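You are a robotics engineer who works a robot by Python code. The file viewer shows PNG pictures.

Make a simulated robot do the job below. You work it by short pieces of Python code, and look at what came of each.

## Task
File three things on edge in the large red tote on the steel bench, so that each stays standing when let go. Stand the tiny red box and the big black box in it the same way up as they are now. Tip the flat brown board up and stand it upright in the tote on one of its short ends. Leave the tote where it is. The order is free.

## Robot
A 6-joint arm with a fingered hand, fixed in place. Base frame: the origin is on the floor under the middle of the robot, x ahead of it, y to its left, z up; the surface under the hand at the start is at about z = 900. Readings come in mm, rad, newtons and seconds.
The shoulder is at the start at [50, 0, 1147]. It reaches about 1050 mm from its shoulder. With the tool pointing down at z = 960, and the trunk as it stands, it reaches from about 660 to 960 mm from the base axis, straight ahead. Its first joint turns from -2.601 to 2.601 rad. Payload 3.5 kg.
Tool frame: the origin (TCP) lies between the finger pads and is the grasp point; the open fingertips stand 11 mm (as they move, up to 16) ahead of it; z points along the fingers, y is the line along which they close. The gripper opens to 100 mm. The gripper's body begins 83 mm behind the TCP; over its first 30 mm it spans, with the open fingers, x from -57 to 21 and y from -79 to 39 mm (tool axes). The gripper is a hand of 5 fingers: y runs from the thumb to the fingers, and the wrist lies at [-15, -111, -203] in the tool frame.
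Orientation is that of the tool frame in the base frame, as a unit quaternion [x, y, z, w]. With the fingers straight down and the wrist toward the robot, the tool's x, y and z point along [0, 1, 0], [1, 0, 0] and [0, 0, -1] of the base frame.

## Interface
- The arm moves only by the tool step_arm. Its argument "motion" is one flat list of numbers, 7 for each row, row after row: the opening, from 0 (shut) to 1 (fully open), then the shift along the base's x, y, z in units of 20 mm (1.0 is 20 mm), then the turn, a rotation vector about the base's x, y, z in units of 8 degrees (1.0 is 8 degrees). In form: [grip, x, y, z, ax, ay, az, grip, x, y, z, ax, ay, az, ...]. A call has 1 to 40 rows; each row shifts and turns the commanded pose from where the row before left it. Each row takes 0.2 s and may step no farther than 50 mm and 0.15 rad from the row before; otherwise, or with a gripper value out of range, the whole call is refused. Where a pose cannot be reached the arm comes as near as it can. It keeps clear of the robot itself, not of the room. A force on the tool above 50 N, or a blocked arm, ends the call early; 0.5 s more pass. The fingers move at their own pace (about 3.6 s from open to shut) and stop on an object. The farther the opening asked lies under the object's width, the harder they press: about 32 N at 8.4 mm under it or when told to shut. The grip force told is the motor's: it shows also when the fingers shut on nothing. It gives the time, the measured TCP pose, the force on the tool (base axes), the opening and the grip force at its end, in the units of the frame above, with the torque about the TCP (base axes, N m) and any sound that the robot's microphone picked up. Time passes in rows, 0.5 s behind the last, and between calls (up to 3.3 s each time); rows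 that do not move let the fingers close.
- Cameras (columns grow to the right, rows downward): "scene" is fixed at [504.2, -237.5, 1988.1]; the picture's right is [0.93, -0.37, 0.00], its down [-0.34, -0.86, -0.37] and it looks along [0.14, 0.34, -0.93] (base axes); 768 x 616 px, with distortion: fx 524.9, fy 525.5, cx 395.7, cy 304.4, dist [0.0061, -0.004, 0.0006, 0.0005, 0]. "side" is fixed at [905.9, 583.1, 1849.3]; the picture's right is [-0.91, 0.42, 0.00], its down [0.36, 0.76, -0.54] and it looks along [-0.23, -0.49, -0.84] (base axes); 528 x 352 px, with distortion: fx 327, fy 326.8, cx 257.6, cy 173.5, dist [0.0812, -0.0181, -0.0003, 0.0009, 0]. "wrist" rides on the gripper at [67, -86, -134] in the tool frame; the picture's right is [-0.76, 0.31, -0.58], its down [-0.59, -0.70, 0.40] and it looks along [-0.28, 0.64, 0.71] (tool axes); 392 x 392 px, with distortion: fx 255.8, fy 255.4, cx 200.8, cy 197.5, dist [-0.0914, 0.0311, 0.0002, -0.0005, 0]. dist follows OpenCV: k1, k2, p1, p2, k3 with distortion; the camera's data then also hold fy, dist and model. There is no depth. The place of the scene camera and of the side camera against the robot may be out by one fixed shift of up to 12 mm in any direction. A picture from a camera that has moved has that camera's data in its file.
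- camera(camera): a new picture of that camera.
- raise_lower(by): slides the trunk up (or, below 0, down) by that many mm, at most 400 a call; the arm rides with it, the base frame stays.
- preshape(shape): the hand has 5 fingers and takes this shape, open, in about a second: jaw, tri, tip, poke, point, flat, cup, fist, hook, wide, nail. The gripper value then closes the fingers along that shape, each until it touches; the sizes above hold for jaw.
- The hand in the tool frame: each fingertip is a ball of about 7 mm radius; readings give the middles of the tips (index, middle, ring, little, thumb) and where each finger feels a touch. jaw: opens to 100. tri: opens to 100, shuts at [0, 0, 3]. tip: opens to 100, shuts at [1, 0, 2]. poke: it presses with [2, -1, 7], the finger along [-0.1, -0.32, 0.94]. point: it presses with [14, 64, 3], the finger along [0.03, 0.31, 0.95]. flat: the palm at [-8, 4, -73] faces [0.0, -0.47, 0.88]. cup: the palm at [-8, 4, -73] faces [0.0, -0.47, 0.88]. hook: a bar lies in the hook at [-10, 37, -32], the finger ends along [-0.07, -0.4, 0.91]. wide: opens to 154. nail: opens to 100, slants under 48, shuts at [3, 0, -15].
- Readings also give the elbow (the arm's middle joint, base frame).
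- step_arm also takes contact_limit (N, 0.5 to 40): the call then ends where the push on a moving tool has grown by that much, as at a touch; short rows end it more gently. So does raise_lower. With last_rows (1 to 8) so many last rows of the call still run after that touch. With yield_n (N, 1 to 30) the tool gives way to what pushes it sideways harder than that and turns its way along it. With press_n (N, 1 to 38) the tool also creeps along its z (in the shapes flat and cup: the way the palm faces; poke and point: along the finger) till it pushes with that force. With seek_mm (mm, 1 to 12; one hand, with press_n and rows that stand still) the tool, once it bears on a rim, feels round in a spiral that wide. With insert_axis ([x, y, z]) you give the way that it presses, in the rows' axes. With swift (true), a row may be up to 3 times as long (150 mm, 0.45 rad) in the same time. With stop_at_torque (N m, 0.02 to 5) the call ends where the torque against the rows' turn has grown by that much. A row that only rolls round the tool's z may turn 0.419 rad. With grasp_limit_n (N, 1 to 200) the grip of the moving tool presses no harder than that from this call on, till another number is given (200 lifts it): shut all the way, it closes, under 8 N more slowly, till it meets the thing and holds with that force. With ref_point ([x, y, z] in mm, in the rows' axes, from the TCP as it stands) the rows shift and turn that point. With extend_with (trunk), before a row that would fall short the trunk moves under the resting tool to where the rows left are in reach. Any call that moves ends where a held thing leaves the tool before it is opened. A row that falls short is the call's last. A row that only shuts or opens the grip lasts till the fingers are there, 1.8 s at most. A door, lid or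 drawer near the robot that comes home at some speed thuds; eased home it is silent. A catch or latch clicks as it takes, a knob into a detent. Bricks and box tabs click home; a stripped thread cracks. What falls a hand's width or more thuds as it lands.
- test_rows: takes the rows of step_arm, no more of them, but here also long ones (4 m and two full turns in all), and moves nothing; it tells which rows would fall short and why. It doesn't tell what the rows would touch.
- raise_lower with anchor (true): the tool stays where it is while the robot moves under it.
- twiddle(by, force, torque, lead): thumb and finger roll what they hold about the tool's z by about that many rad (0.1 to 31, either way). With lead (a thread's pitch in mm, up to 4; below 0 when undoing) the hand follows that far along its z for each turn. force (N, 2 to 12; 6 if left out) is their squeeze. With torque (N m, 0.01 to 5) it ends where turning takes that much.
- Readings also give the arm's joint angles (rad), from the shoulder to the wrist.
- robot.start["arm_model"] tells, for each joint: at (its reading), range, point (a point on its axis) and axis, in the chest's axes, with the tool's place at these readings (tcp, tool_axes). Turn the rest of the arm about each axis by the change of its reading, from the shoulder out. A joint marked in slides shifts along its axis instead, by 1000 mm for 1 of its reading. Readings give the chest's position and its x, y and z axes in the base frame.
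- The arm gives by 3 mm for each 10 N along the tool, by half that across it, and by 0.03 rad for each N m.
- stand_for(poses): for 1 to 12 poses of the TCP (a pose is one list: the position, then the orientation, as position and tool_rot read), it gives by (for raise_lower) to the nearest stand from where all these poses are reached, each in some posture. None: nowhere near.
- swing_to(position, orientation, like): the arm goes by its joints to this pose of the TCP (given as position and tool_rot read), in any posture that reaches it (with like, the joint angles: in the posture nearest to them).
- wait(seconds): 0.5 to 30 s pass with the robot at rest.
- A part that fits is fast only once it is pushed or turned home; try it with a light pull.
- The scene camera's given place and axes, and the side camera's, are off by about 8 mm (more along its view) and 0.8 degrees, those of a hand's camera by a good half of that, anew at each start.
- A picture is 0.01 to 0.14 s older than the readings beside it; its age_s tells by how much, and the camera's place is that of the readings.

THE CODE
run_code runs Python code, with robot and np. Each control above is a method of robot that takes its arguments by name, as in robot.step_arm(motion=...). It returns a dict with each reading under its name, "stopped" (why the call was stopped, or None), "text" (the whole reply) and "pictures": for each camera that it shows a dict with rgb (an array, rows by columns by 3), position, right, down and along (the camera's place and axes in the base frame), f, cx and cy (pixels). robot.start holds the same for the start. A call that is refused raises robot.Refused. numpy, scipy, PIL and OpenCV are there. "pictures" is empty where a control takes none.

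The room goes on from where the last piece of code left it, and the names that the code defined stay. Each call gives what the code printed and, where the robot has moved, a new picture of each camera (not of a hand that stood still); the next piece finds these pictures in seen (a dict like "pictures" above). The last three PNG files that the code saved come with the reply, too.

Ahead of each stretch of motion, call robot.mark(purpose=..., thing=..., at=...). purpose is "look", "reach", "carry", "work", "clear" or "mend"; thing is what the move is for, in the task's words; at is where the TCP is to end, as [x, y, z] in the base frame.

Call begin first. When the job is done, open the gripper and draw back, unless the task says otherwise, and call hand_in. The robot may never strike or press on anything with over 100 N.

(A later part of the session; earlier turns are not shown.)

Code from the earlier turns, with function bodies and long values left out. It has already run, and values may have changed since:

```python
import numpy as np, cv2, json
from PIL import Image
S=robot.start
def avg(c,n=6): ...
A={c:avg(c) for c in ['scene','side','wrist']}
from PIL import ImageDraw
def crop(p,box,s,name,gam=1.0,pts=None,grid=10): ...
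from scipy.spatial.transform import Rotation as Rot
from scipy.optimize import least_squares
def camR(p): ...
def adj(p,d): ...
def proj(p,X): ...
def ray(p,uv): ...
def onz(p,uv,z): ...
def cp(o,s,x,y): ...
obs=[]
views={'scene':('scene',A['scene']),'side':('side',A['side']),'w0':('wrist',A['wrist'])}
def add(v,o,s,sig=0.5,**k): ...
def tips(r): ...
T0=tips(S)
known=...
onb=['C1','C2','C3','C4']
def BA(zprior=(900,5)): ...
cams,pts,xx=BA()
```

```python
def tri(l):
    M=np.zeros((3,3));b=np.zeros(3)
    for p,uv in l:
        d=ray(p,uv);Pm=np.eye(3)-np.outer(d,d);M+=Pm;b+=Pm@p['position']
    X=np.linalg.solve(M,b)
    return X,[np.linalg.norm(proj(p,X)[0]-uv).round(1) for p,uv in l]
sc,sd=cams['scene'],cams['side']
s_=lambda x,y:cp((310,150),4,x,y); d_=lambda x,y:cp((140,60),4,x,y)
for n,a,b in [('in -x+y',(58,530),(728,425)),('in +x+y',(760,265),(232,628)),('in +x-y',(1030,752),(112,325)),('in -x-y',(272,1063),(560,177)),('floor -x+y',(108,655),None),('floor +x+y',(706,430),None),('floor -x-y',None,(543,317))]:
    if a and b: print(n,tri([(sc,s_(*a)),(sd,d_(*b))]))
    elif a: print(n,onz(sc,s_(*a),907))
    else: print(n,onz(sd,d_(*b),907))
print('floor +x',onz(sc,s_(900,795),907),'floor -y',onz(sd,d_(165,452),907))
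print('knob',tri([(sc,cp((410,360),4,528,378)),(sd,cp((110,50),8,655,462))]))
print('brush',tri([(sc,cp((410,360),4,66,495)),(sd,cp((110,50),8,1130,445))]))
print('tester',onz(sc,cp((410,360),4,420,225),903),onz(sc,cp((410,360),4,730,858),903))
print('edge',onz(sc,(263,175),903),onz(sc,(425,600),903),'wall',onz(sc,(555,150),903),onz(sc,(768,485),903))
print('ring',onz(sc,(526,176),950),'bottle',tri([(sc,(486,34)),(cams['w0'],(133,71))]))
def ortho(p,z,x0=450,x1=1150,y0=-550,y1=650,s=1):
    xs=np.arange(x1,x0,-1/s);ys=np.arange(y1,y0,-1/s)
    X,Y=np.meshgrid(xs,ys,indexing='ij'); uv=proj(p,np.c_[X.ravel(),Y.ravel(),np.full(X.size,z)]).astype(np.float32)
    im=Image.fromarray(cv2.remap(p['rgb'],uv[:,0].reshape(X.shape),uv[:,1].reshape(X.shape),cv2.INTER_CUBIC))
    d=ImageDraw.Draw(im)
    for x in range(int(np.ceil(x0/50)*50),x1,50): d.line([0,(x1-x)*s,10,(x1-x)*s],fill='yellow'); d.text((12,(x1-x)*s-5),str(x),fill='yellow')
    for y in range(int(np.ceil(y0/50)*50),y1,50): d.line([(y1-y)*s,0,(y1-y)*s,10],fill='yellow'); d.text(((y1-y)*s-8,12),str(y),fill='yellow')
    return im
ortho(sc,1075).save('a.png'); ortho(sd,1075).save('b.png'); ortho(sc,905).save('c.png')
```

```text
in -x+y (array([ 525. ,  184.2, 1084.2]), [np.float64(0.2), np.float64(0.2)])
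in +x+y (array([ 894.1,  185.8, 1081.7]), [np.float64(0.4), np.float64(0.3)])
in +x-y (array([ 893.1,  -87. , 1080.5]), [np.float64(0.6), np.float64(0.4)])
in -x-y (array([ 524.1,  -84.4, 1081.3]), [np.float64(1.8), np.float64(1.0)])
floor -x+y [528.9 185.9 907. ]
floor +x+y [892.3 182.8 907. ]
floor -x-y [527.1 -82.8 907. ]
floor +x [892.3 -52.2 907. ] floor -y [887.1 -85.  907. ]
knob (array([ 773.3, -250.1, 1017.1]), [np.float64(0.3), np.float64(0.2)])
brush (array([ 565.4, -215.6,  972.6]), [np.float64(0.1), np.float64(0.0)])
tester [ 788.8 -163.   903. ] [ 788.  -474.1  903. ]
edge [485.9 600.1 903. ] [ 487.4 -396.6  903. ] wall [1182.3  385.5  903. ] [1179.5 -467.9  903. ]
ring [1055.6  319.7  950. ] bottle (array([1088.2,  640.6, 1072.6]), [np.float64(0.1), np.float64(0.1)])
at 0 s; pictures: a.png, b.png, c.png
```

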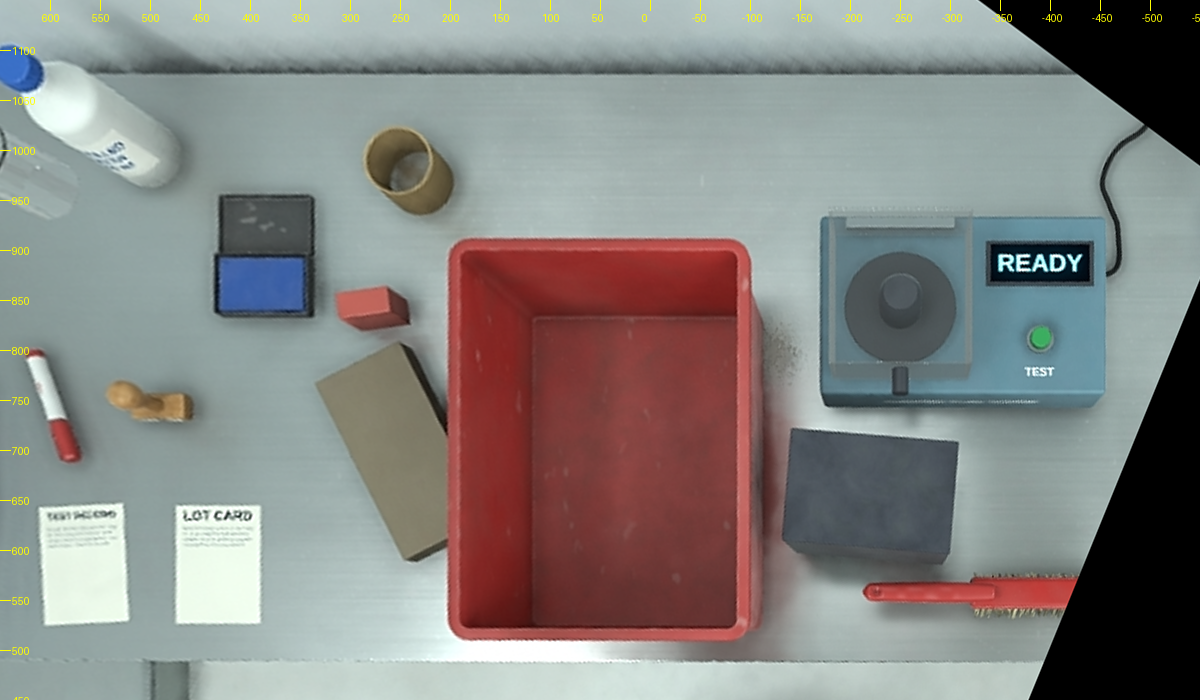

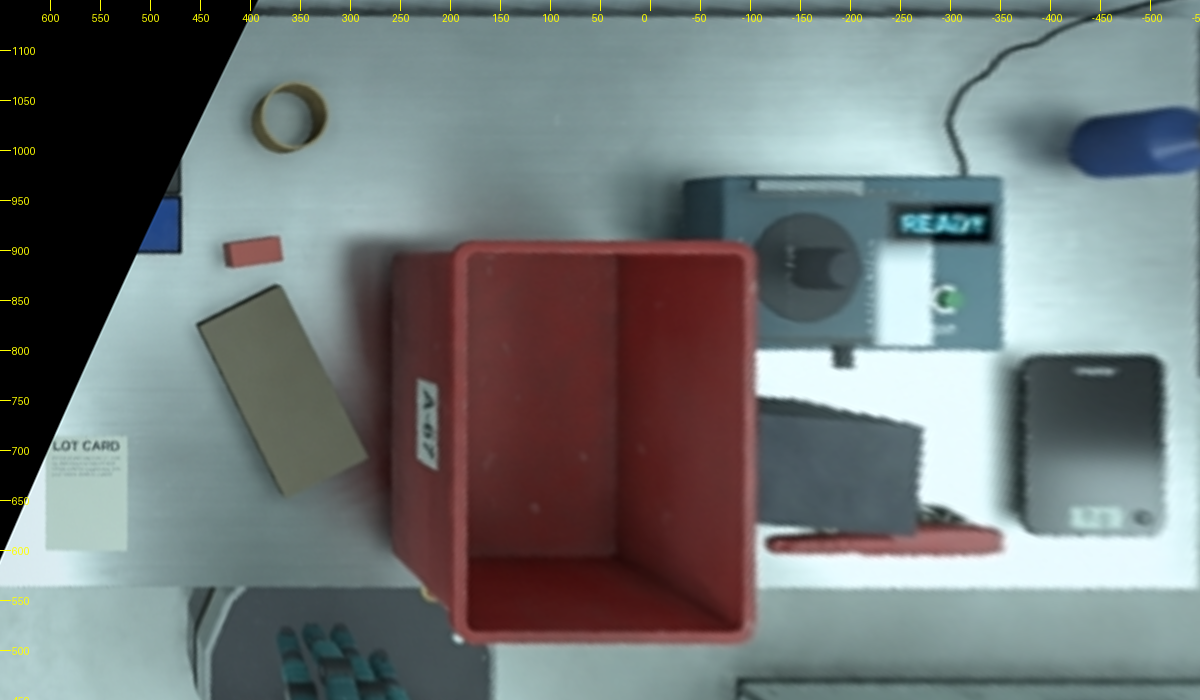

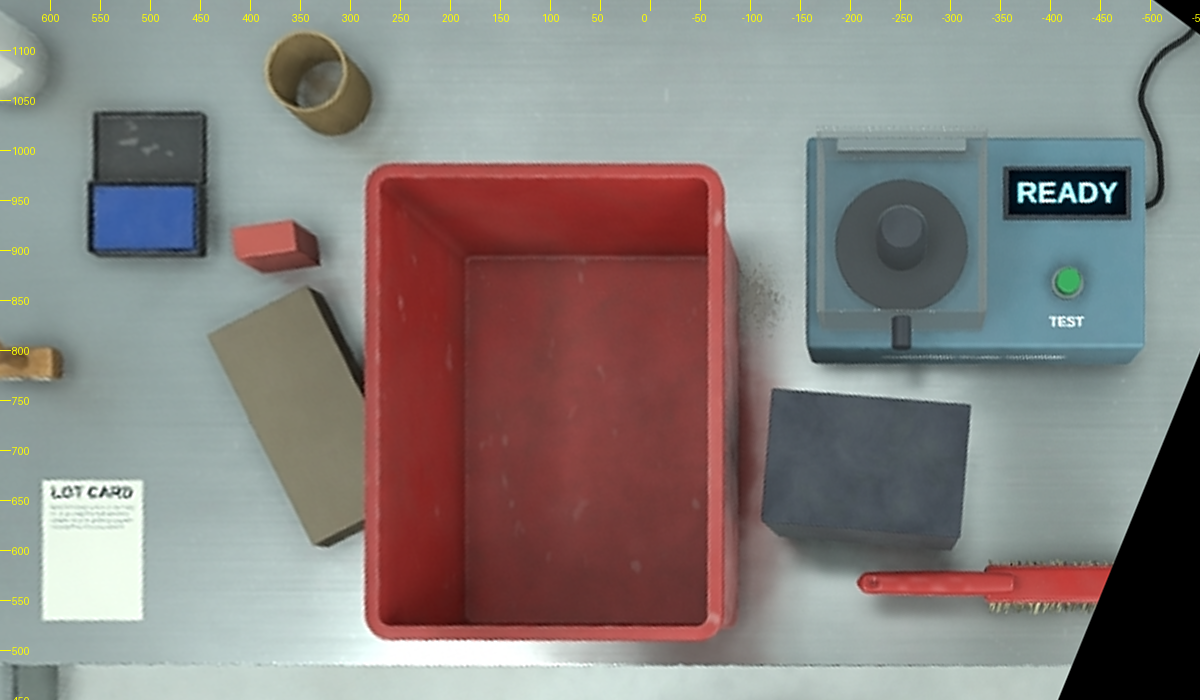

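```python
M=S['arm_model']
at=np.array(M['at']);PT=np.array(M['point']);AX=np.array(M['axis']);RG=np.array(M['range'])
CH=np.array(S['chest position']);CA=np.array(S['chest axes']).T
def fk(q,dz=0):
    R=np.eye(3);t=np.zeros(3);W=None
    for i in range(7):
        if i==2: continue
        a=AX[i]/np.linalg.norm(AX[i]);d=q[i]-at[i]
        if M['slides'][i]: Ri=np.eye(3);ti=a*d*1000
        else: Ri=Rot.from_rotvec(a*d).as_matrix();ti=PT[i]-Ri@PT[i]
        t=R@ti+t;R=R@Ri
        if i==5: W=R@PT[5]+t
    o=CH+[0,0,dz]
    return o+CA@(R@M['tcp']+t),CA@R@np.array(M['tool_axes']).T,o+CA@W
def ik(p,R,q0,dz=0):
    idx=[0,1,3,4,5,6]
    def f(x):
        q=np.zeros(7);q[idx]=x;pp,RR,_=fk(q,dz)
        return np.r_[(pp-p)/200,Rot.from_matrix(RR@R.T).as_rotvec()]
    o=least_squares(f,np.array(q0)[idx]);q=np.zeros(7);q[idx]=o.x;return q
q0=np.array(S['joint angles']);print(fk(q0))
sh=CH+CA@PT[1];W=fk(q0)[2];a=(W-sh)/np.linalg.norm(W-sh);print(np.linalg.norm(W-sh))
l=np.cross([0,0,1],a);l/=np.linalg.norm(l);up=np.cross(a,l)
P=[sh+a*s+l*i*h+up*j*h for s,h in [(380,40),(620,35)] for i in(-1,1) for j in (-1,1)]+[W,sh+a*380,sh+a*620]
crop(A['scene'],(0,0,340,340),3,'a.png',pts=proj(sc,P),grid=20)
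Rt=Rot.from_quat(S['tool_rot']).as_matrix()
P2=[W,A['wrist']['position']]+[W+Rt@np.array([0,.601,.799])*s for s in (40,80,120,160)]+[W+sd['down']*s for s in(-50,-40,40,50)]
crop(A['side'],(330,0,528,240),5,'b.png',pts=proj(sd,P2+P),gam=0.7)
```

```text
(array([ 602.5,  434.7, 1357.6]), array([[ 0.,  1., -0.],
       [ 1., -0.,  0.],
       [ 0., -0., -1.]]), array([ 491.5,  419.6, 1560.6]))
737.0234894590261
at 0 s; pictures: a.png, b.png
```

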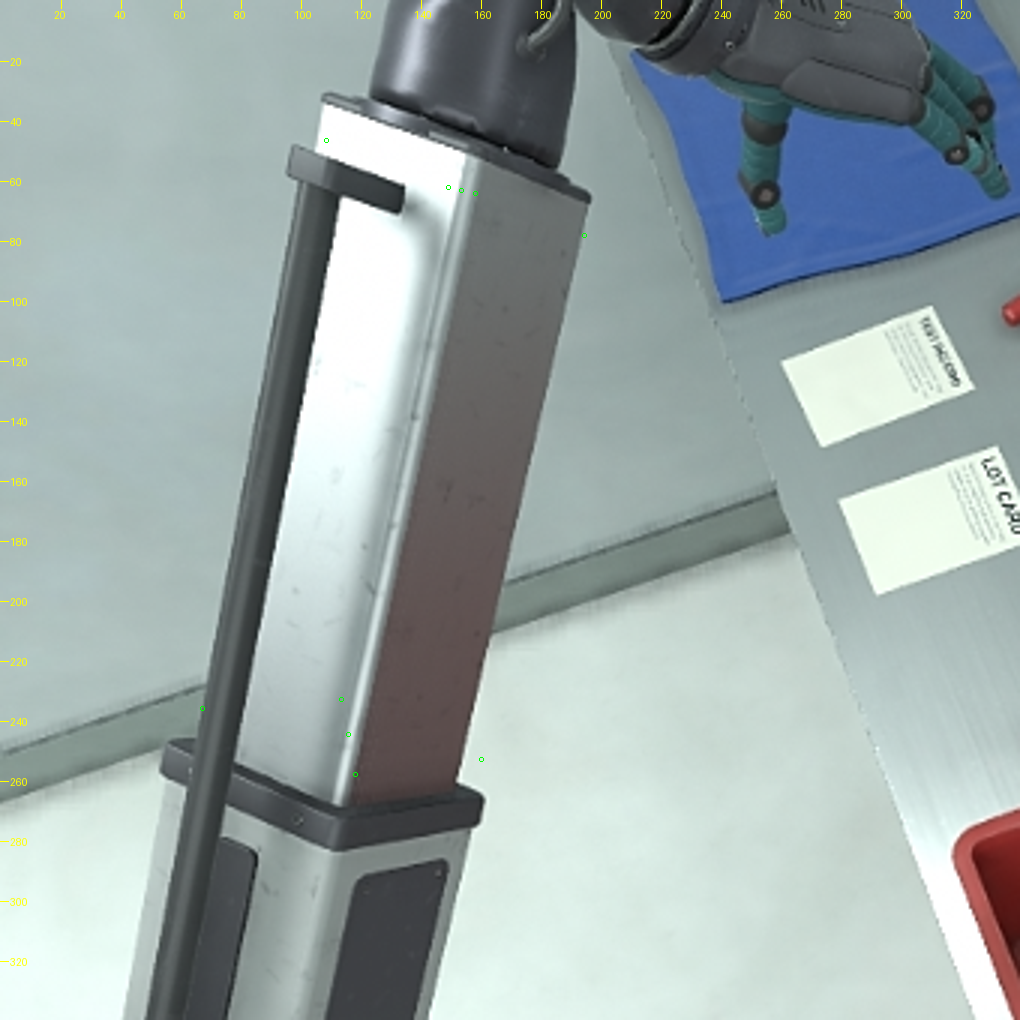

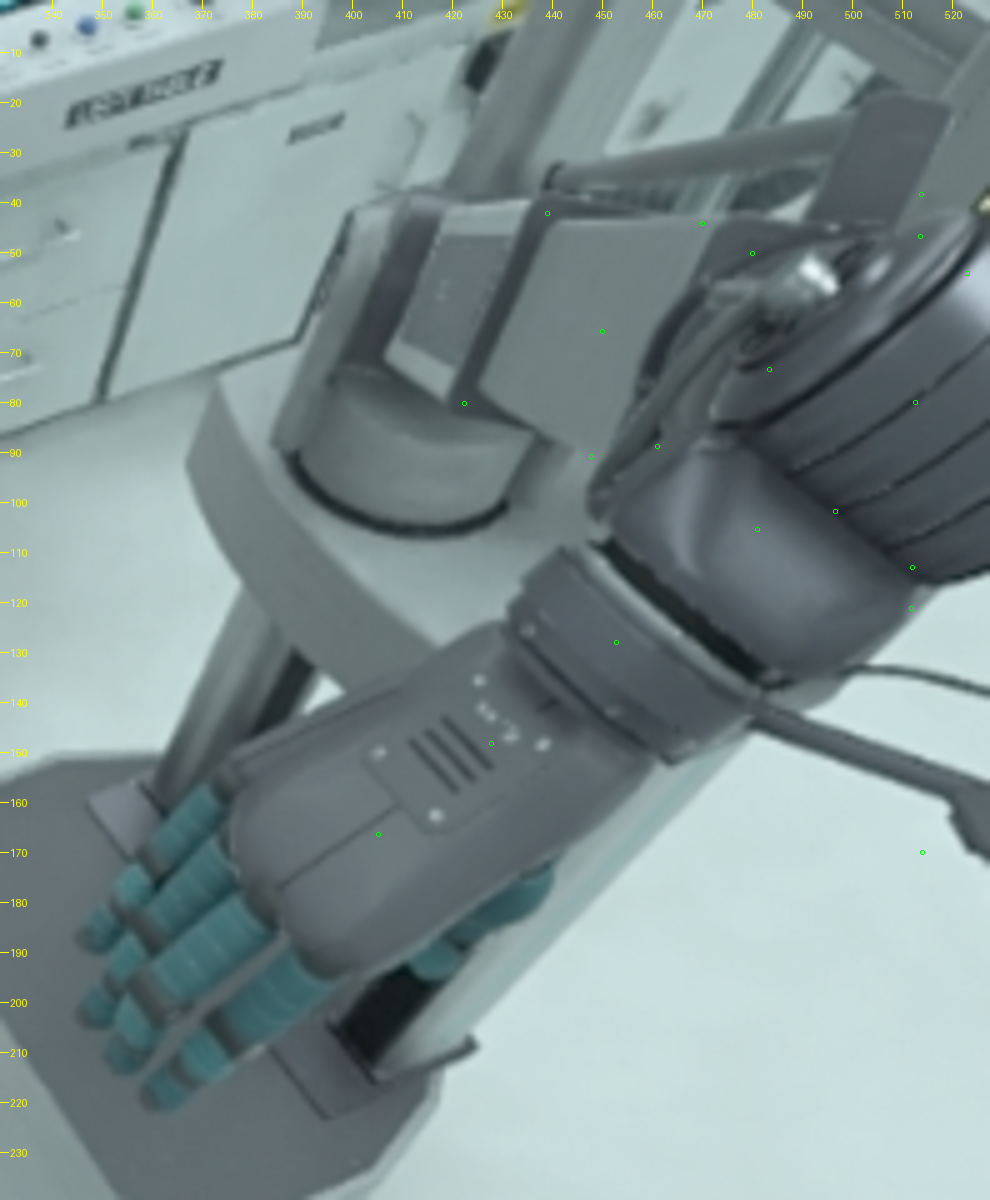

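```python
from scipy.interpolate import BSpline
from scipy.spatial.transform import Slerp
np.set_printoptions(precision=2,suppress=True,linewidth=170)
D=np.radians
RD=np.array([[0,1,0],[1,0,0],[0,0,-1.]]).T
def Rv(a,deg): a=np.array(a,float); return Rot.from_rotvec(a/np.linalg.norm(a)*D(deg)).as_matrix()
Rz=lambda d:Rv([0,0,1],d)
def box(c,h,yaw=0): return (np.array(c,float),np.array(h,float),Rz(yaw))
OB={'near':box([515.5,50,992],[5.5,150,90]),'far':box([904.5,50,992],[5.5,150,90]),'left':box([710,194,992],[200,6,90]),'right':box([710,-94,992],[200,6,90]),
'tester':box([890,-320,940],[105,160,45]),'lid':box([880,-250,1000],[110,80,45]),'brush':box([563,-350,940],[18,140,40]),'stamp':box([785,620,945],[20,40,42]),'bottle':box([1088,640,990],[40,40,90]),'wall':box([1230,0,1400],[50,2000,600])}
def sdf(b,P):
    q=np.abs((P-b[0])@b[2])-b[1]; return np.linalg.norm(np.maximum(q,0),axis=1)+np.minimum(q.max(1),0)
fa=np.array([0,.601,.799]);WT=np.array([-15,-111,-203.])
def handS(op):
    h=op/2+7;L=[(WT,50),(WT+fa*45,38),(WT+fa*85,36),(np.array([74,-102,-152.]),26),(np.array([40,-85,-152.]),10)]
    for s in(120,150,175):
        for x in(-22,0,18): L.append((WT+fa*s+[x,0,0],21))
    for x,z in[(6,0),(-11,4),(-28,0),(-43,-21)]: L+=[(np.array([x,h,z]),8),(np.array([x,h+3,z-22]),10),(np.array([x,(h+35)/2,z-45]),11)]
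    L+=[(np.array([0,-h,3]),8),(np.array([0,-h-2,-25]),11),(np.array([0,-(h+50)/2,-55]),14),(np.array([0,-50,-90]),24)]
    return np.array([l[0] for l in L]),np.array([l[1] for l in L])
DZ=65
def clear(p,R,op,held=None):
    C,r=handS(op);P=p+C@R.T;W=P[0];s=sh+[0,0,DZ];L=np.linalg.norm(W-s)
    Pb=s+np.outer(np.linspace(.4,1,25),W-s)
    out=[]
    for n,b in OB.items():
        d=sdf(b,P)-r;out.append((round(float(d.min())),n,'hand%d'%d.argmin()))
        out.append((round(float(sdf(b,Pb).min()-42)),n,'boom'))
        if held is not None: out.append((round(float(sdf(b,p+held@R.T).min())),n,'held'))
    return sorted(out)[:2]
Rred=Rz(8.4)@Rv([0,1,0],-4)@RD; RredP=Rv([0,1,0],-4)@RD
u=np.array([np.cos(D(26.8)),np.sin(D(26.8)),0]);w=np.cross([0,0,1],u);Z=np.array([0,0,1.])
th=22
Rb=Rv(w,-th)@Rz(26.8-90)@RD
RbP=Rz(180-26.8)@Rv(w,90)@Rb
Bc=np.array([729.7,325.9,917])
for n,p,R,op,qg in [('red',[896,366,929],Rred,50,[-.4,1.5,0,.3,-.3,-.9,.3]),('redP',[790,45,931],RredP,50,[0,1.5,0,.2,0,-.9,0]),('board',Bc-45*u,Rb,135,[-.6,1.5,0,.2,-.6,-1.3,-.8]),('boardP',[850,55,1065],RbP,135,[0,1.5,0,.2,1,-.8,-2]),('black',[665,-210,1015],Rz(-4.6)@RD,145,[.4,1.5,0,.1,.3,-.9,-.3]),('blackP',[670,55,1018],RD,140,[0,1.5,0,.1,0,-.9,0])]:
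    p=np.array(p,float);q=ik(p,R,qg,DZ);print(n,q,p+R@WT,clear(p,R,op))
print(RG.T);print(RbP)
```

```text
red [-0.43  1.46  0.    0.32 -0.26 -0.78  0.41] [ 774.64  332.92 1123.76] [(32, 'left', 'boom'), (32, 'near', 'boom')]
redP [-0.05  1.43  0.    0.14 -0.05 -0.72  0.07] [ 665.11   30.   1125.76] [(21, 'near', 'boom'), (43, 'left', 'hand3')]
board [-0.62  1.39  0.    0.16 -0.75 -1.23  2.05] [ 559.2   364.13 1099.6 ] [(1, 'left', 'hand24'), (71, 'left', 'boom')]
boardP [ 0.09  1.48  0.    0.14  1.23 -0.78 -2.72] [ 667.4   -56.   1154.95] [(15, 'right', 'hand3'), (32, 'far', 'hand20')]
black [ 0.4   1.58  0.    0.07  0.23 -0.98 -0.4 ] [ 553.15 -216.05 1218.  ] [(12, 'lid', 'hand15'), (25, 'brush', 'hand26')]
blackP [-0.08  1.59  0.    0.03 -0.06 -0.95  0.1 ] [ 559.   40. 1221.] [(59, 'near', 'hand27'), (80, 'left', 'hand3')]
[[-2.57  0.66  0.    0.   -2.86 -2.01 -3.  ]
 [ 2.57  2.41  0.    0.33  2.86  2.01  3.  ]]
[[-0.37  0.    0.93]
 [-0.    1.   -0.  ]
 [-0.93 -0.   -0.37]]
at 0 s; pictures: none, as the robot has not moved
```

```python
print('tote outer foot',onz(cams['w0'],cp((100,180),6,642,432),903),onz(cams['w0'],cp((100,180),6,500,835),903),onz(sd,d_(268,722),903))
cmd={'p':np.array(S['position']),'R':Rot.from_quat(S['tool_rot']).as_matrix(),'g':1.0}
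last=S
def pose(r): return np.array(r['position']),Rot.from_quat(r['tool_rot']).as_matrix()
def retime(Ps,Rs,Gs,v,wv,ramp=(3,4)):
    ds=np.maximum(np.linalg.norm(np.diff(Ps,axis=0),axis=1)/v,(Rs[1:]*Rs[:-1].inv()).magnitude()/wv)+1e-9
    s=np.r_[0,np.cumsum(ds)]
    n=2
    while True:
        i=np.arange(n);pr=np.minimum(1,np.minimum((i+1)/(ramp[0]+1),(n-i)/(ramp[1]+1)))
        if pr.sum()>=s[-1]:break
        n+=1
    t=np.minimum(np.cumsum(pr)/pr.sum()*s[-1],s[-1])
    R=Slerp(s,Rs)(t).as_matrix()
    return [(np.array([np.interp(x,s,Ps[:,k]) for k in range(3)]),R[j],float(np.interp(x,s,Gs))) for j,x in enumerate(t)]
def spline(way,N=400):
    n=len(way);k=min(2,n-1);kn=np.r_[[0]*k,np.linspace(0,1,n-k+1),[1]*k]
    Q=[Rot.from_matrix(x[1]).as_quat() for x in way]
    for i in range(1,n):
        if Q[i]@Q[i-1]<0:Q[i]=-Q[i]
    C=np.array([np.r_[x[0],q,x[2]] for x,q in zip(way,Q)]);Y=BSpline(kn,C,k)(np.linspace(0,1,N))
    return Y[:,:3],Rot.from_quat(Y[:,3:7]),Y[:,7]
def path(way,v=32,wv=.1,ramp=(3,4),start=None):
    return retime(*spline([start or (cmd['p'],cmd['R'],cmd['g'])]+list(way)),v,wv,ramp)
def rows(pl):
    p,R=cmd['p'],cmd['R'];o=[]
    for p2,R2,g in pl:
        o+=[float(np.clip(g,0,1))]+list((p2-p)/20)+list(np.degrees(Rot.from_matrix(R2@R.T).as_rotvec())/8);p,R=p2,R2
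    return [float(x) for x in o]
def check(pl,full=100,held=None,every=2,op=None):
    q=np.array(last['joint angles'])
    for i,(p,R,g) in enumerate(pl):
        q=ik(p,R,q,DZ);bad=((q<RG[:,0]-1e-6)|(q>RG[:,1]+1e-6)).any()
        if i%every==0 or bad or i==len(pl)-1: print(i,p.round(),q[[0,1,3,4,5,6]],'LIMIT' if bad else '',clear(p,R,op or g*full,held))
def run(pl,**k):
    global last
    r=robot.step_arm(motion=rows(pl),**k);last=r
    if r['stopped']: cmd['p'],cmd['R']=pose(r);cmd['g']=pl[-1][2]
    else: cmd['p'],cmd['R'],cmd['g']=pl[-1]
    print(r['text']);print('cmd',cmd['p'],'rot err deg',np.degrees(Rot.from_matrix(pose(r)[1]@cmd['R'].T).as_rotvec()))
    return r
V=lambda *a:np.array(a,float)
pl=path([(V(860,375,1170),Rred,.6),(V(895.7,366.5,1000),Rred,.52)])
check(pl)
```

```text
tote outer foot [890.88 184.04 903.  ] [690.8  183.73 903.  ] [890.37 179.44 903.  ]
0 [ 608.  435. 1352.] [-0.76  2.08  0.22 -0.43 -1.58  0.64]  [(332, 'left', 'hand20'), (341, 'left', 'boom')]
2 [ 638.  428. 1329.] [-0.71  2.04  0.22 -0.4  -1.51  0.61]  [(311, 'left', 'hand20'), (322, 'left', 'boom')]
4 [ 685.  416. 1291.] [-0.65  1.98  0.23 -0.36 -1.41  0.56]  [(276, 'left', 'hand20'), (291, 'left', 'boom')]
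6 [ 731.  406. 1251.] [-0.6   1.91  0.24 -0.33 -1.31  0.51]  [(241, 'left', 'hand20'), (258, 'left', 'boom')]
8 [ 774.  395. 1209.] [-0.55  1.84  0.26 -0.3  -1.22  0.47]  [(206, 'left', 'hand20'), (221, 'far', 'hand20')]
10 [ 814.  386. 1163.] [-0.51  1.77  0.27 -0.28 -1.12  0.43]  [(172, 'left', 'hand23'), (177, 'far', 'hand23')]
12 [ 849.  378. 1113.] [-0.47  1.7   0.29 -0.26 -1.03  0.4 ]  [(142, 'far', 'hand23'), (142, 'left', 'hand23')]
14 [ 877.  371. 1058.] [-0.45  1.62  0.3  -0.24 -0.95  0.38]  [(115, 'left', 'boom'), (115, 'near', 'boom')]
16 [ 891.  368. 1018.] [-0.44  1.57  0.31 -0.24 -0.89  0.38]  [(89, 'left', 'boom'), (89, 'near', 'boom')]
18 [ 896.  366. 1000.] [-0.43  1.55  0.32 -0.24 -0.87  0.38]  [(77, 'left', 'boom'), (77, 'near', 'boom')]
at 0 s; pictures: none, as the robot has not moved
```

```python
robot.mark(purpose='reach',thing='tiny red box',at=[896,366,929])
r=robot.raise_lower(by=65,anchor=True);print(r['text']);last=r
cmd['p'],cmd['R']=pose(r)
pl=path([(V(860,375,1170),Rred,.6),(V(895.7,366.5,1000),Rred,.52)])
t=robot.test_rows(motion=rows(pl));print(t['text'])
r=run(pl)
```

```text
clock: 1.7
position: [602.3, 436.6, 1356.4]
tool_rot: [0.708, 0.707, 0.0, 0.001]
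force: [0.4, -0.5, 0.0]
moment: [-0.01, 0.02, -0.03]
opening: 99.7
grip_force: 0.0
shape: jaw
fingertips: [[5.3, 54.6, 0.1], [-10.9, 57.4, 4.1], [-27.9, 57.4, -0.6], [-43.3, 53.4, -20.7], [-0.2, -57.6, 3.4]]
joint angles: [-0.761, 2.091, 0.0, 0.222, -0.429, -1.59, 0.642]
elbow: [430.2, 358.3, 1509.4]
trunk travel left (down, up): [-707.0, 3.0]
chest position: [-1.2, 1.8, 1211.0]
chest axes: [[1.0, 0.0, 0.0009], [0.0, 1.0, -0.0016], [-0.0009, 0.0016, 1.0]]
every row is in reach
fingertips at the last pose, as now bent (base frame): [[949.0, 379.0, 1005.0], [953.0, 363.0, 1001.0], [956.0, 346.0, 1005.0], [952.0, 330.0, 1025.0], [838.0, 357.0, 994.0]]
clock: 6.6
position: [894.6, 365.7, 1001.5]
tool_rot: [0.654, 0.756, 0.025, 0.021]
force: [0.8, 0.8, 0.6]
moment: [0.0, -0.02, 0.0]
opening: 54.1
grip_force: 0.0
shape: jaw
fingertips: [[5.7, 33.2, 3.8], [-11.1, 33.3, 3.7], [-27.9, 33.6, 1.3], [-42.2, 35.1, -13.3], [0.1, -33.6, 3.3]]
joint angles: [-0.428, 1.553, 0.0, 0.318, -0.237, -0.878, 0.374]
elbow: [682.6, 291.0, 1198.3]
joints allow a turn about the tool's z of: [0.349, -0.698]
trunk travel left (down, up): [-707.0, 3.0]
chest position: [-0.1, 2.5, 1211.2]
chest axes: [[1.0, 0.0, 0.0002], [0.0, 1.0, -0.0014], [-0.0002, 0.0014, 1.0]]
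cmd [ 895.7  366.5 1000. ] rot err deg [ 0.02  0.26 -0.12]
at 7 s; pictures: scene, wrist, side
```

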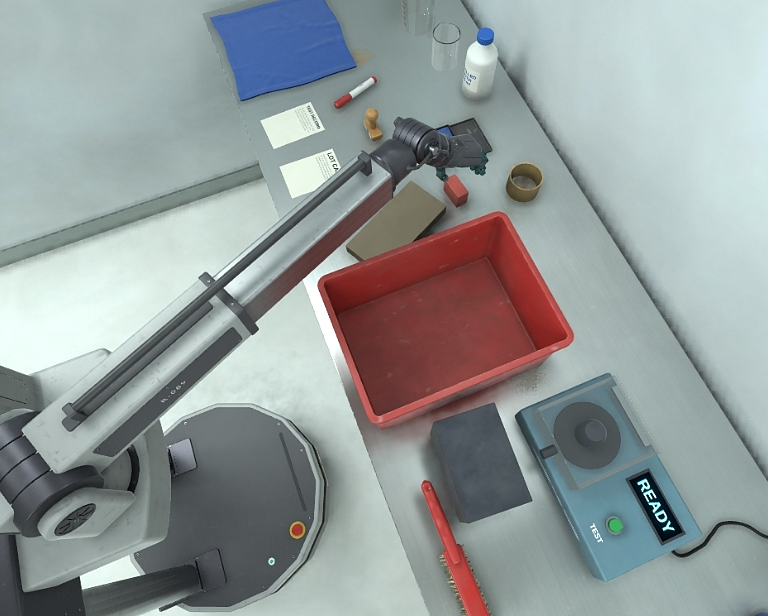

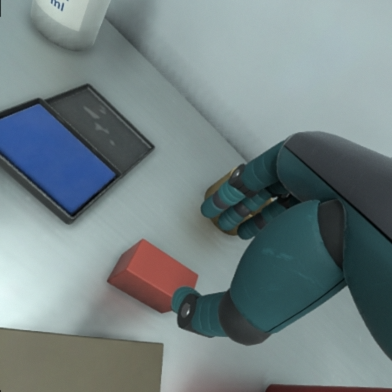

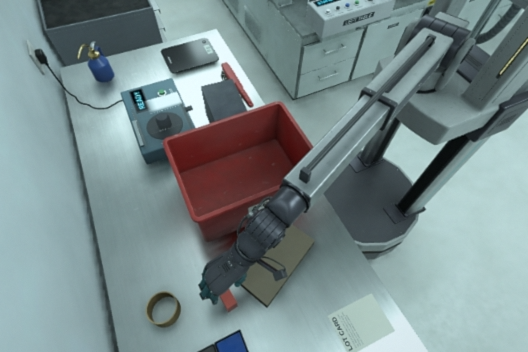

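```python
A1={c:avg(c,3) for c in ['scene','side','wrist']}
views['w1']=('wrist',A1['wrist'])
w1=adj(A1['wrist'],xx[12:18])
PP=np.array([pts[n] for n in ['R1','R2','R3','R4','B1','B2']]+[np.r_[pts[n][:2],xx[18]] for n in['R1','R4']])
T1=tips(last)
crop(A1['wrist'],(0,170,270,392),4,'a.png',pts=proj(w1,np.r_[PP,T1]))
crop(A1['scene'],(420,130,510,215),10,'b.png',pts=proj(sc,np.r_[PP,T1]),gam=.7)
crop(A1['side'],(185,225,300,320),9,'c.png',pts=proj(sd,np.r_[PP,T1]),gam=.7)
```

```text
at 7 s; pictures: a.png, b.png, c.png
```

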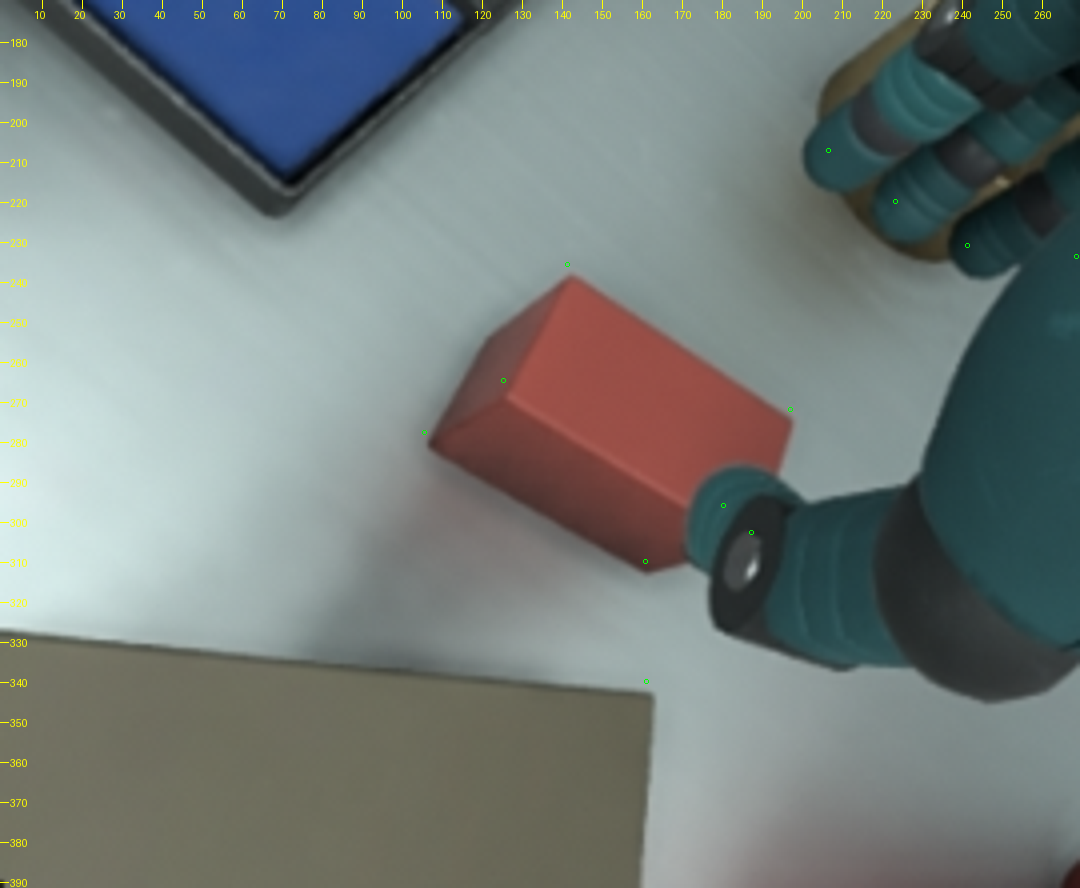

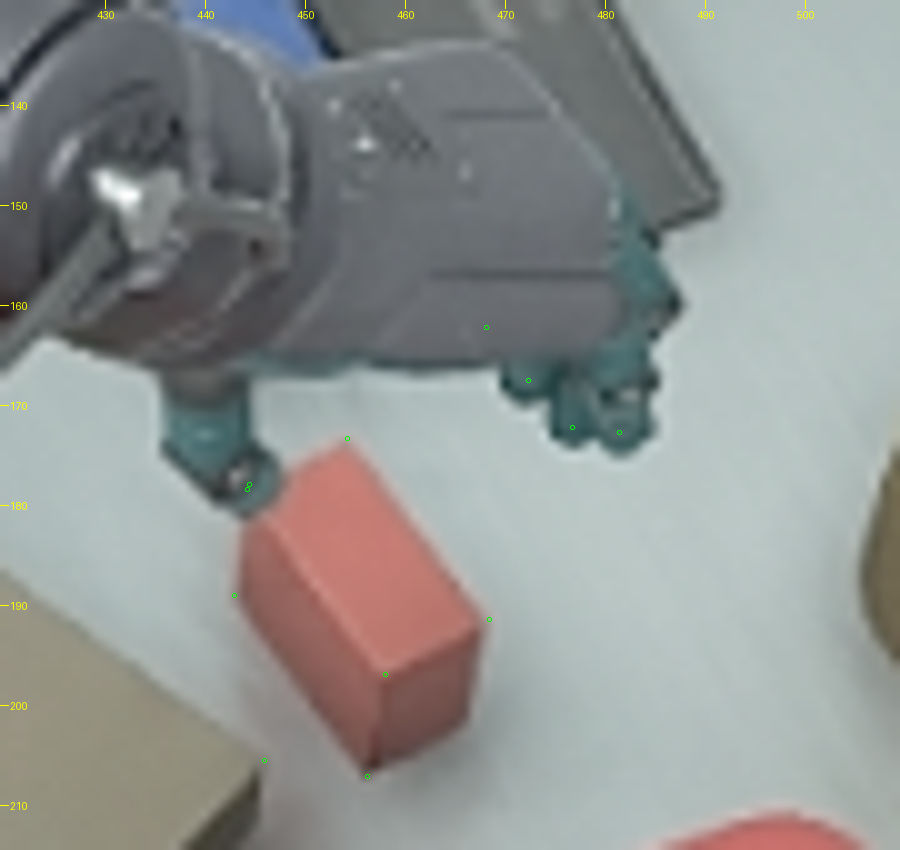

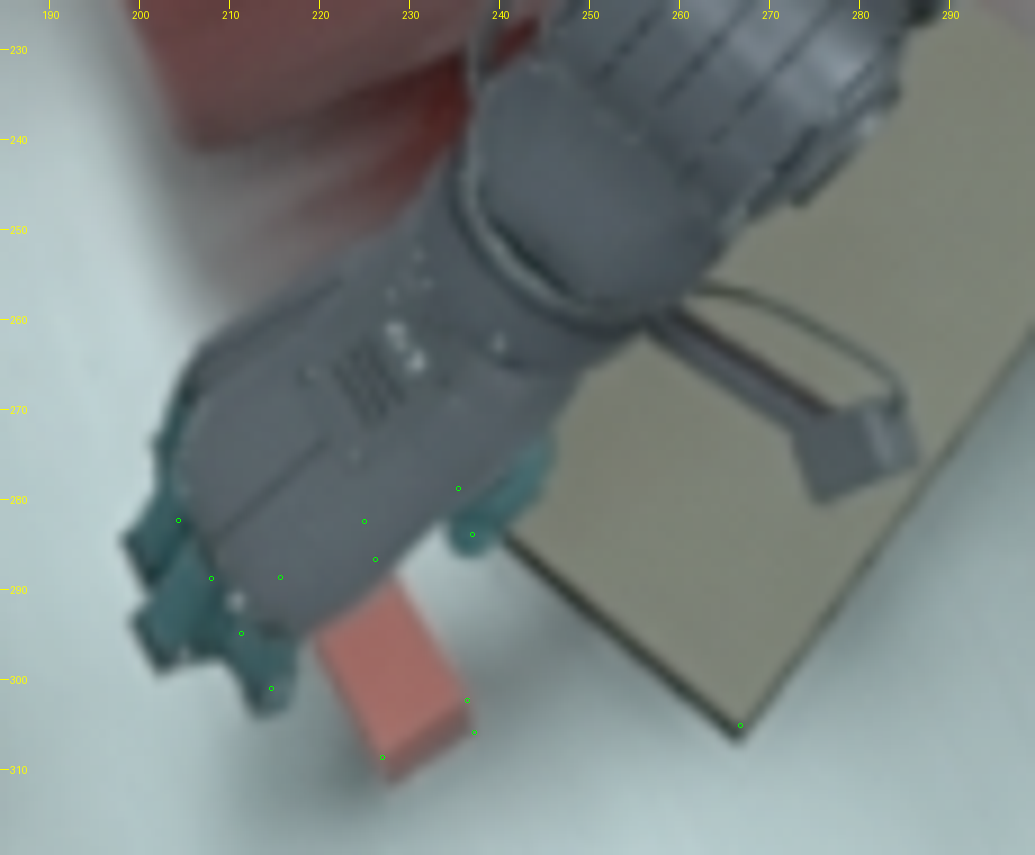

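```python
add('w1',(0,170),4,sig=.6,R1=(507,397),R2=(572,272),R3=(795,420),R1b=(427,445),R4b=(648,574),R2b=(487,338),B2=(655,693))
known+=[('scene',T1[4],cp((420,130),10,250,485),.8),('scene',T1[2],cp((420,130),10,620,425),.8),('scene',T1[1],cp((420,130),10,576,420),.8),('side',T1[0],cp((185,225),9,268,690),.8),('side',T1[4],cp((185,225),9,472,532),.8),
('w1',T1[0],cp((0,170),4,836,158),1.5),('w1',T1[1],cp((0,170),4,904,211),1.5),('w1',T1[2],cp((0,170),4,981,246),1.5)]
cams,pts,xx=BA();sc,sd=cams['scene'],cams['side']
for n,p in pts.items():
    if n[0] in 'BRK':print(n,p)
print(np.mean([pts['R%d'%i] for i in(1,2,3,4)],0))
```

```text
rms 0.7203856713032818 bench 905.156440532914
[5.41 0.45 4.04] [-0.25 -0.53  1.  ]
[-5.65  2.32  4.13] [ 0.22  0.26 -0.32]
[-4.55 -2.73  3.52] [-0.23  0.18 -0.17]
big side D4 [3.21 0.31]
big scene [ 931.88  342.93 1002.37] [-4.31  0.76]
big scene [929.32 359.54 999.97] [-4.33 -4.52]
B1 [805.93 427.06 933.33]
B2 [854.72 330.9  933.36]
B3 [602.04 324.81 933.29]
B4 [650.24 226.23 933.34]
K1 [ 728.15 -133.05 1046.15]
K2 [ 712.73 -304.56 1046.14]
K3 [ 598.88 -295.02 1046.15]
K4 [ 612.84 -124.11 1046.16]
R1 [875.45 390.31 948.9 ]
R2 [903.2  394.46 948.98]
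R3 [911.97 336.67 948.86]
R4 [883.75 332.28 948.9 ]
[893.59 363.43 948.91]
at 7 s; pictures: none, as the robot has not moved
```

```python
known[7]=('scene',T1[3],known[7][2],.8);known[8]=('scene',T1[2],known[8][2],.8)
cams,pts,xx=BA();sc,sd=cams['scene'],cams['side']
for n,p in pts.items():
    if n[0] in 'BRK':print(n,p)
Rc=np.mean([pts['R%d'%i] for i in(1,2,3,4)],0);print(Rc)
```

```text
rms 0.479910434437925 bench 901.9573618984218
[ 5.33  1.55 -0.58] [-0.33 -0.46  1.07]
[-4.2   1.26  3.25] [ 0.15  0.09 -0.22]
[-4.19 -2.69  4.74] [-0.28  0.17 -0.12]
big side D4 [3.19 0.3 ]
B1 [807.52 426.15 930.31]
B2 [856.31 329.36 930.33]
B3 [602.66 323.65 930.26]
B4 [651.06 224.66 930.32]
K1 [ 729.01 -136.62 1042.6 ]
K2 [ 713.26 -309.45 1042.59]
K3 [ 598.48 -299.7  1042.59]
K4 [ 612.76 -127.57 1042.61]
R1 [877.28 389.37 946.02]
R2 [905.27 393.55 946.1 ]
R3 [914.12 335.15 945.98]
R4 [885.59 330.8  946.02]
[895.57 362.22 946.03]
at 7 s; pictures: none, as the robot has not moved
```

```python
pg=V(896,366.8,927)
pl=path([(pg,Rred,.48)],v=18,ramp=(2,3))
pl+=[(pg,Rred,.48),(pg,Rred,0.0),(pg,Rred,0.0)]
r=run(pl,grasp_limit_n=15)
```

```text
clock: 10.3
position: [894.6, 365.5, 929.0]
tool_rot: [0.654, 0.756, 0.024, 0.02]
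force: [-0.2, 0.4, 0.7]
mean force: [0.22, -0.02, 0.42]
moment: [-0.01, 0.01, -0.01]
opening: 22.9
grip_force: 15.7
shape: jaw
fingertips: [[6.7, 17.8, 3.8], [-11.5, 17.4, 4.0], [-27.1, 15.8, 1.2], [-43.7, 13.6, -11.6], [1.0, -22.9, 3.4]]
touch: [[6.5, 12.8, 4.0], [-10.2, 12.1, 2.4], [-26.9, 11.3, 0.0], -, [0.2, -16.8, 2.6]]
joint angles: [-0.428, 1.463, 0.0, 0.321, -0.257, -0.789, 0.403]
elbow: [681.9, 291.6, 1136.0]
joints allow a turn about the tool's z of: [0.349, -0.524]
trunk travel left (down, up): [-707.0, 3.0]
chest position: [-0.1, 2.5, 1211.2]
chest axes: [[1.0, 0.0, 0.0002], [0.0, 1.0, -0.0014], [-0.0002, 0.0014, 1.0]]
cmd [896.  366.8 927. ] rot err deg [ 0.    0.43 -0.12]
at 10 s; pictures: scene, wrist, side
```

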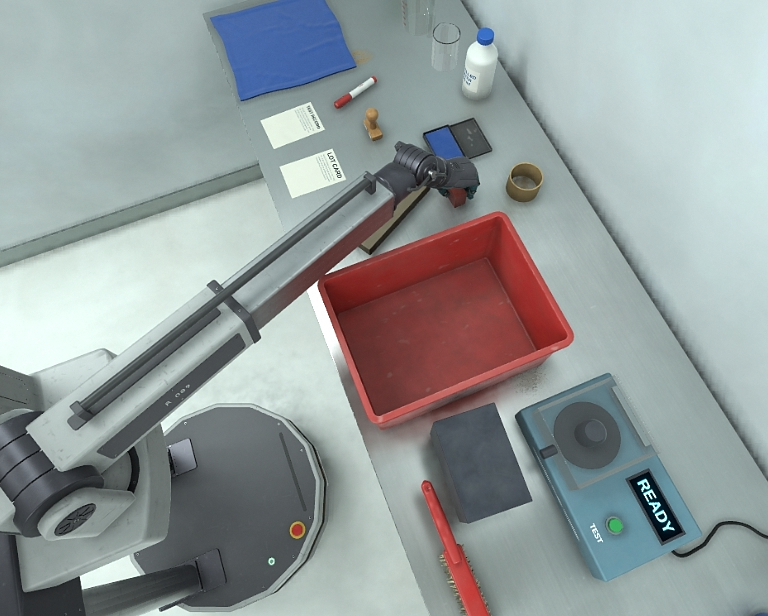

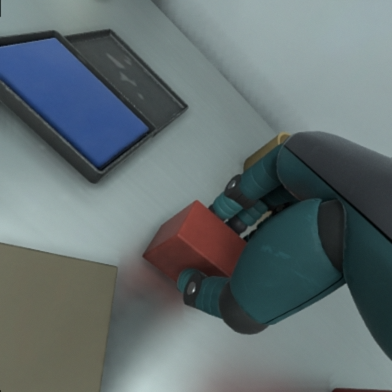

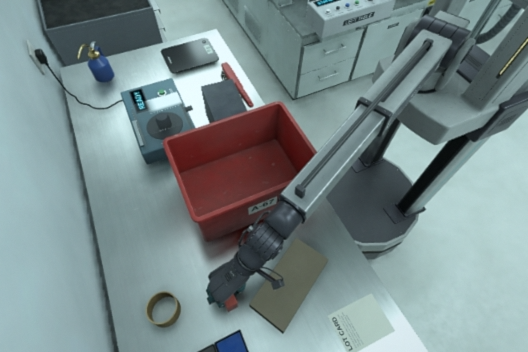

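```python
Wred=seen['wrist'];pgr,Rgr=pose(last)
def corners(c,h,R,n=5):
    g=np.array(np.meshgrid(*[np.linspace(-1,1,n)]*3)).reshape(3,-1).T;g=g[np.abs(g).max(1)==1]
    return c+(g*h)@R.T
heldR=(corners(V(895.5,362.2,924),V(14,30,22),Rz(8.4))-pgr)@Rgr
OB['left']=box([710,192,992],[200,8,90])
pl=path([(V(893,366,1010),Rred,0),(V(865,325,1160),Rred,0),(V(825,60,1160),RredP,0),(V(825,60,1030),RredP,0),(V(825,60,945),RredP,0)],v=32,ramp=(3,5))
check(pl,held=heldR,op=30);print(robot.test_rows(motion=rows(pl))['text'])
```

```text
0 [896. 367. 935.] [-0.43  1.47  0.32 -0.26 -0.79  0.4 ]  [(36, 'left', 'boom'), (36, 'near', 'boom')]
2 [893. 365. 974.] [-0.43  1.52  0.32 -0.25 -0.84  0.39]  [(61, 'left', 'boom'), (61, 'near', 'boom')]
4 [ 887.  357. 1036.] [-0.43  1.6   0.31 -0.23 -0.91  0.35]  [(99, 'left', 'hand11'), (100, 'far', 'hand11')]
6 [ 877.  341. 1097.] [-0.41  1.67  0.29 -0.21 -0.99  0.32]  [(100, 'far', 'hand23'), (100, 'left', 'hand23')]
8 [ 864.  299. 1140.] [-0.37  1.74  0.27 -0.18 -1.04  0.28]  [(71, 'left', 'held'), (76, 'far', 'held')]
10 [ 853.  240. 1157.] [-0.3   1.77  0.25 -0.15 -1.07  0.23]  [(48, 'left', 'held'), (57, 'far', 'held')]
12 [ 843.  177. 1160.] [-0.23  1.78  0.22 -0.12 -1.07  0.18]  [(51, 'left', 'held'), (64, 'far', 'held')]
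14 [ 833.  115. 1152.] [-0.15  1.77  0.2  -0.09 -1.06  0.13]  [(60, 'left', 'held'), (66, 'far', 'held')]
16 [ 826.   65. 1118.] [-0.08  1.72  0.18 -0.06 -1.01  0.09]  [(53, 'far', 'hand17'), (59, 'far', 'held')]
18 [ 825.   60. 1056.] [-0.07  1.63  0.17 -0.06 -0.92  0.09]  [(40, 'far', 'hand19'), (59, 'far', 'held')]
20 [825.  60. 998.] [-0.07  1.54  0.17 -0.06 -0.83  0.09]  [(37, 'far', 'hand19'), (52, 'left', 'hand3')]
22 [825.  60. 961.] [-0.07  1.49  0.17 -0.07 -0.77  0.1 ]  [(29, 'left', 'hand3'), (37, 'far', 'hand19')]
24 [825.  60. 945.] [-0.07  1.46  0.18 -0.07 -0.75  0.1 ]  [(25, 'left', 'hand3'), (35, 'near', 'boom')]
every row is in reach
fingertips at the last pose, as now bent (base frame): [[843.0, 65.0, 943.0], [842.0, 48.0, 943.0], [840.0, 32.0, 946.0], [837.0, 16.0, 958.0], [803.0, 60.0, 941.0]]
at 10 s; pictures: scene, wrist, side
```

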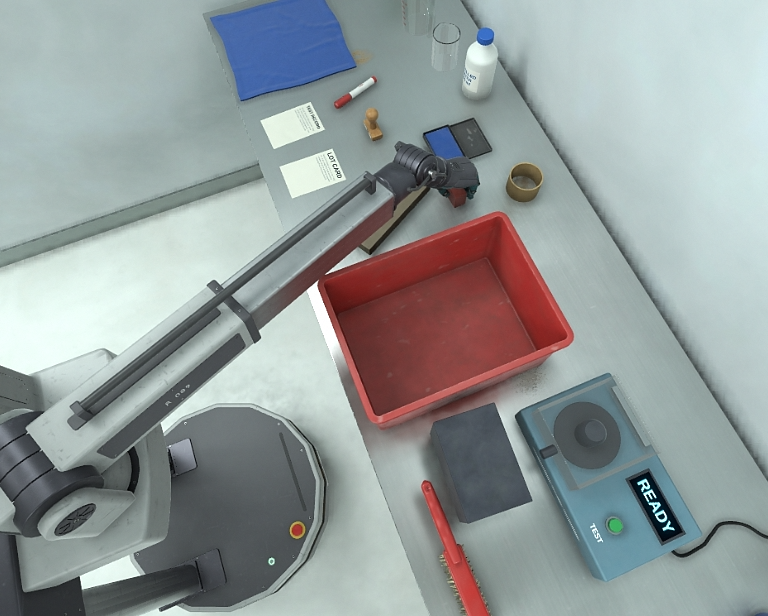

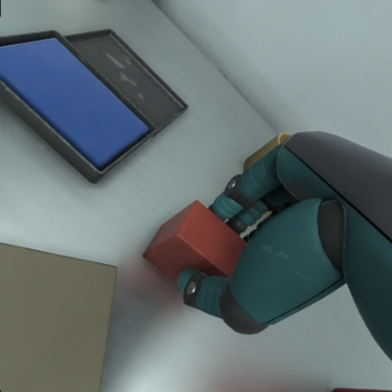

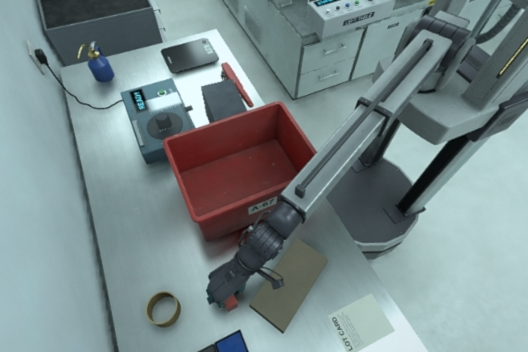

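```python
robot.mark(purpose='carry',thing='tiny red box',at=[825,60,932])
r=run(pl)
```

```text
clock: 15.7
position: [825.5, 57.1, 947.3]
tool_rot: [0.706, 0.707, 0.026, 0.023]
force: [-0.6, -0.3, -0.4]
moment: [-0.01, 0.0, 0.04]
opening: 21.3
grip_force: 14.6
shape: jaw
fingertips: [[6.7, 17.8, 3.8], [-11.5, 17.4, 4.0], [-27.1, 15.8, 1.2], [-43.7, 13.6, -11.6], [1.0, -22.9, 3.4]]
touch: [[6.9, 12.9, 5.4], [-9.4, 12.3, 2.5], [-27.7, 11.2, 0.4], -, [0.2, -16.6, 3.2]]
joint angles: [-0.065, 1.464, 0.0, 0.175, -0.056, -0.749, 0.091]
elbow: [599.2, 34.9, 1153.4]
joints allow a turn about the tool's z of: [1.92, -1.92]
trunk travel left (down, up): [-707.0, 3.0]
chest position: [-0.6, 1.6, 1210.4]
chest axes: [[1.0, 0.0, 0.0004], [0.0, 1.0, -0.0008], [-0.0004, 0.0008, 1.0]]
cmd [825.  60. 945.] rot err deg [0.24 0.03 0.09]
at 16 s; pictures: scene, wrist, side
```

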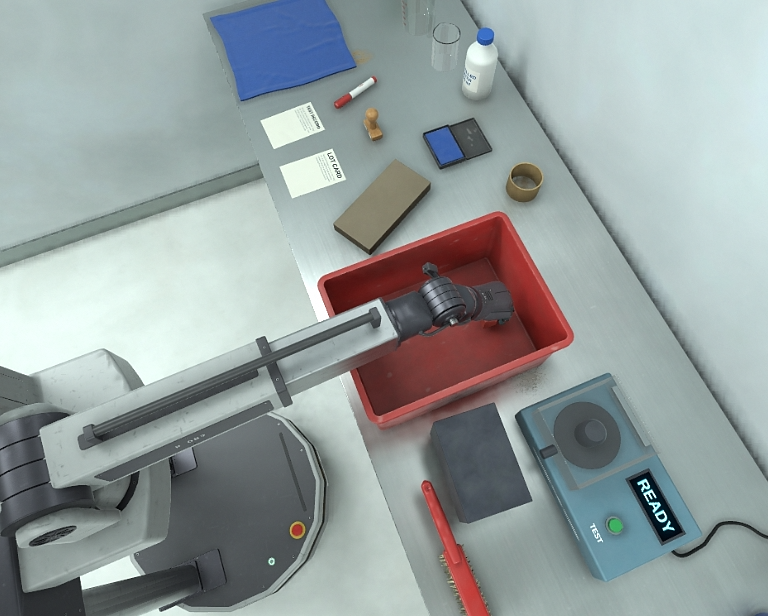

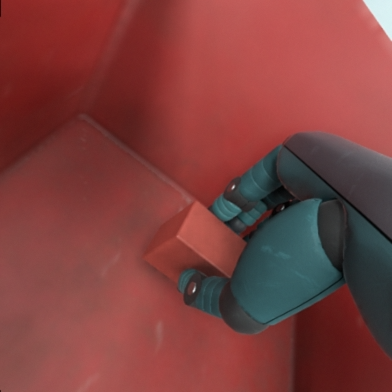

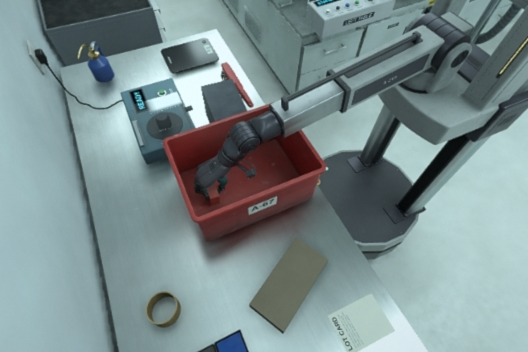

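```python
pl=[(V(825,60,z),RredP,0) for z in [941,938,935.5,933.5,931.5,929.5,927.5,925.5,924]]
r=run(pl,contact_limit=3)
```

```text
clock: 17.7
position: [824.0, 57.4, 931.1]
tool_rot: [0.706, 0.707, 0.026, 0.023]
force: [-0.6, 0.5, -0.3]
moment: [0.02, 0.01, 0.01]
opening: 21.3
grip_force: 15.8
shape: jaw
fingertips: [[6.7, 17.8, 3.8], [-11.5, 17.4, 4.0], [-27.1, 15.8, 1.2], [-43.7, 13.6, -11.6], [-0.1, -22.2, 2.6]]
touch: [[7.7, 13.1, 4.0], [-9.5, 11.8, 2.9], [-27.3, 11.1, 0.1], -, [-0.4, -16.8, 3.5]]
joint angles: [-0.065, 1.443, 0.0, 0.176, -0.058, -0.73, 0.093]
elbow: [599.3, 38.1, 1142.1]
joints allow a turn about the tool's z of: [1.92, -1.92]
trunk travel left (down, up): [-706.0, 4.0]
chest position: [-0.8, 1.6, 1210.4]
chest axes: [[1.0, 0.0, 0.0005], [0.0, 1.0, -0.0008], [-0.0005, 0.0008, 1.0]]
stopped in row 8: the force on the tool changed by as much as was asked; the commanded pose now lies on the row's line, as far along as the tool got
cmd [824.   57.4 931.1] rot err deg [0. 0. 0.]
at 18 s; pictures: scene, wrist, side
```

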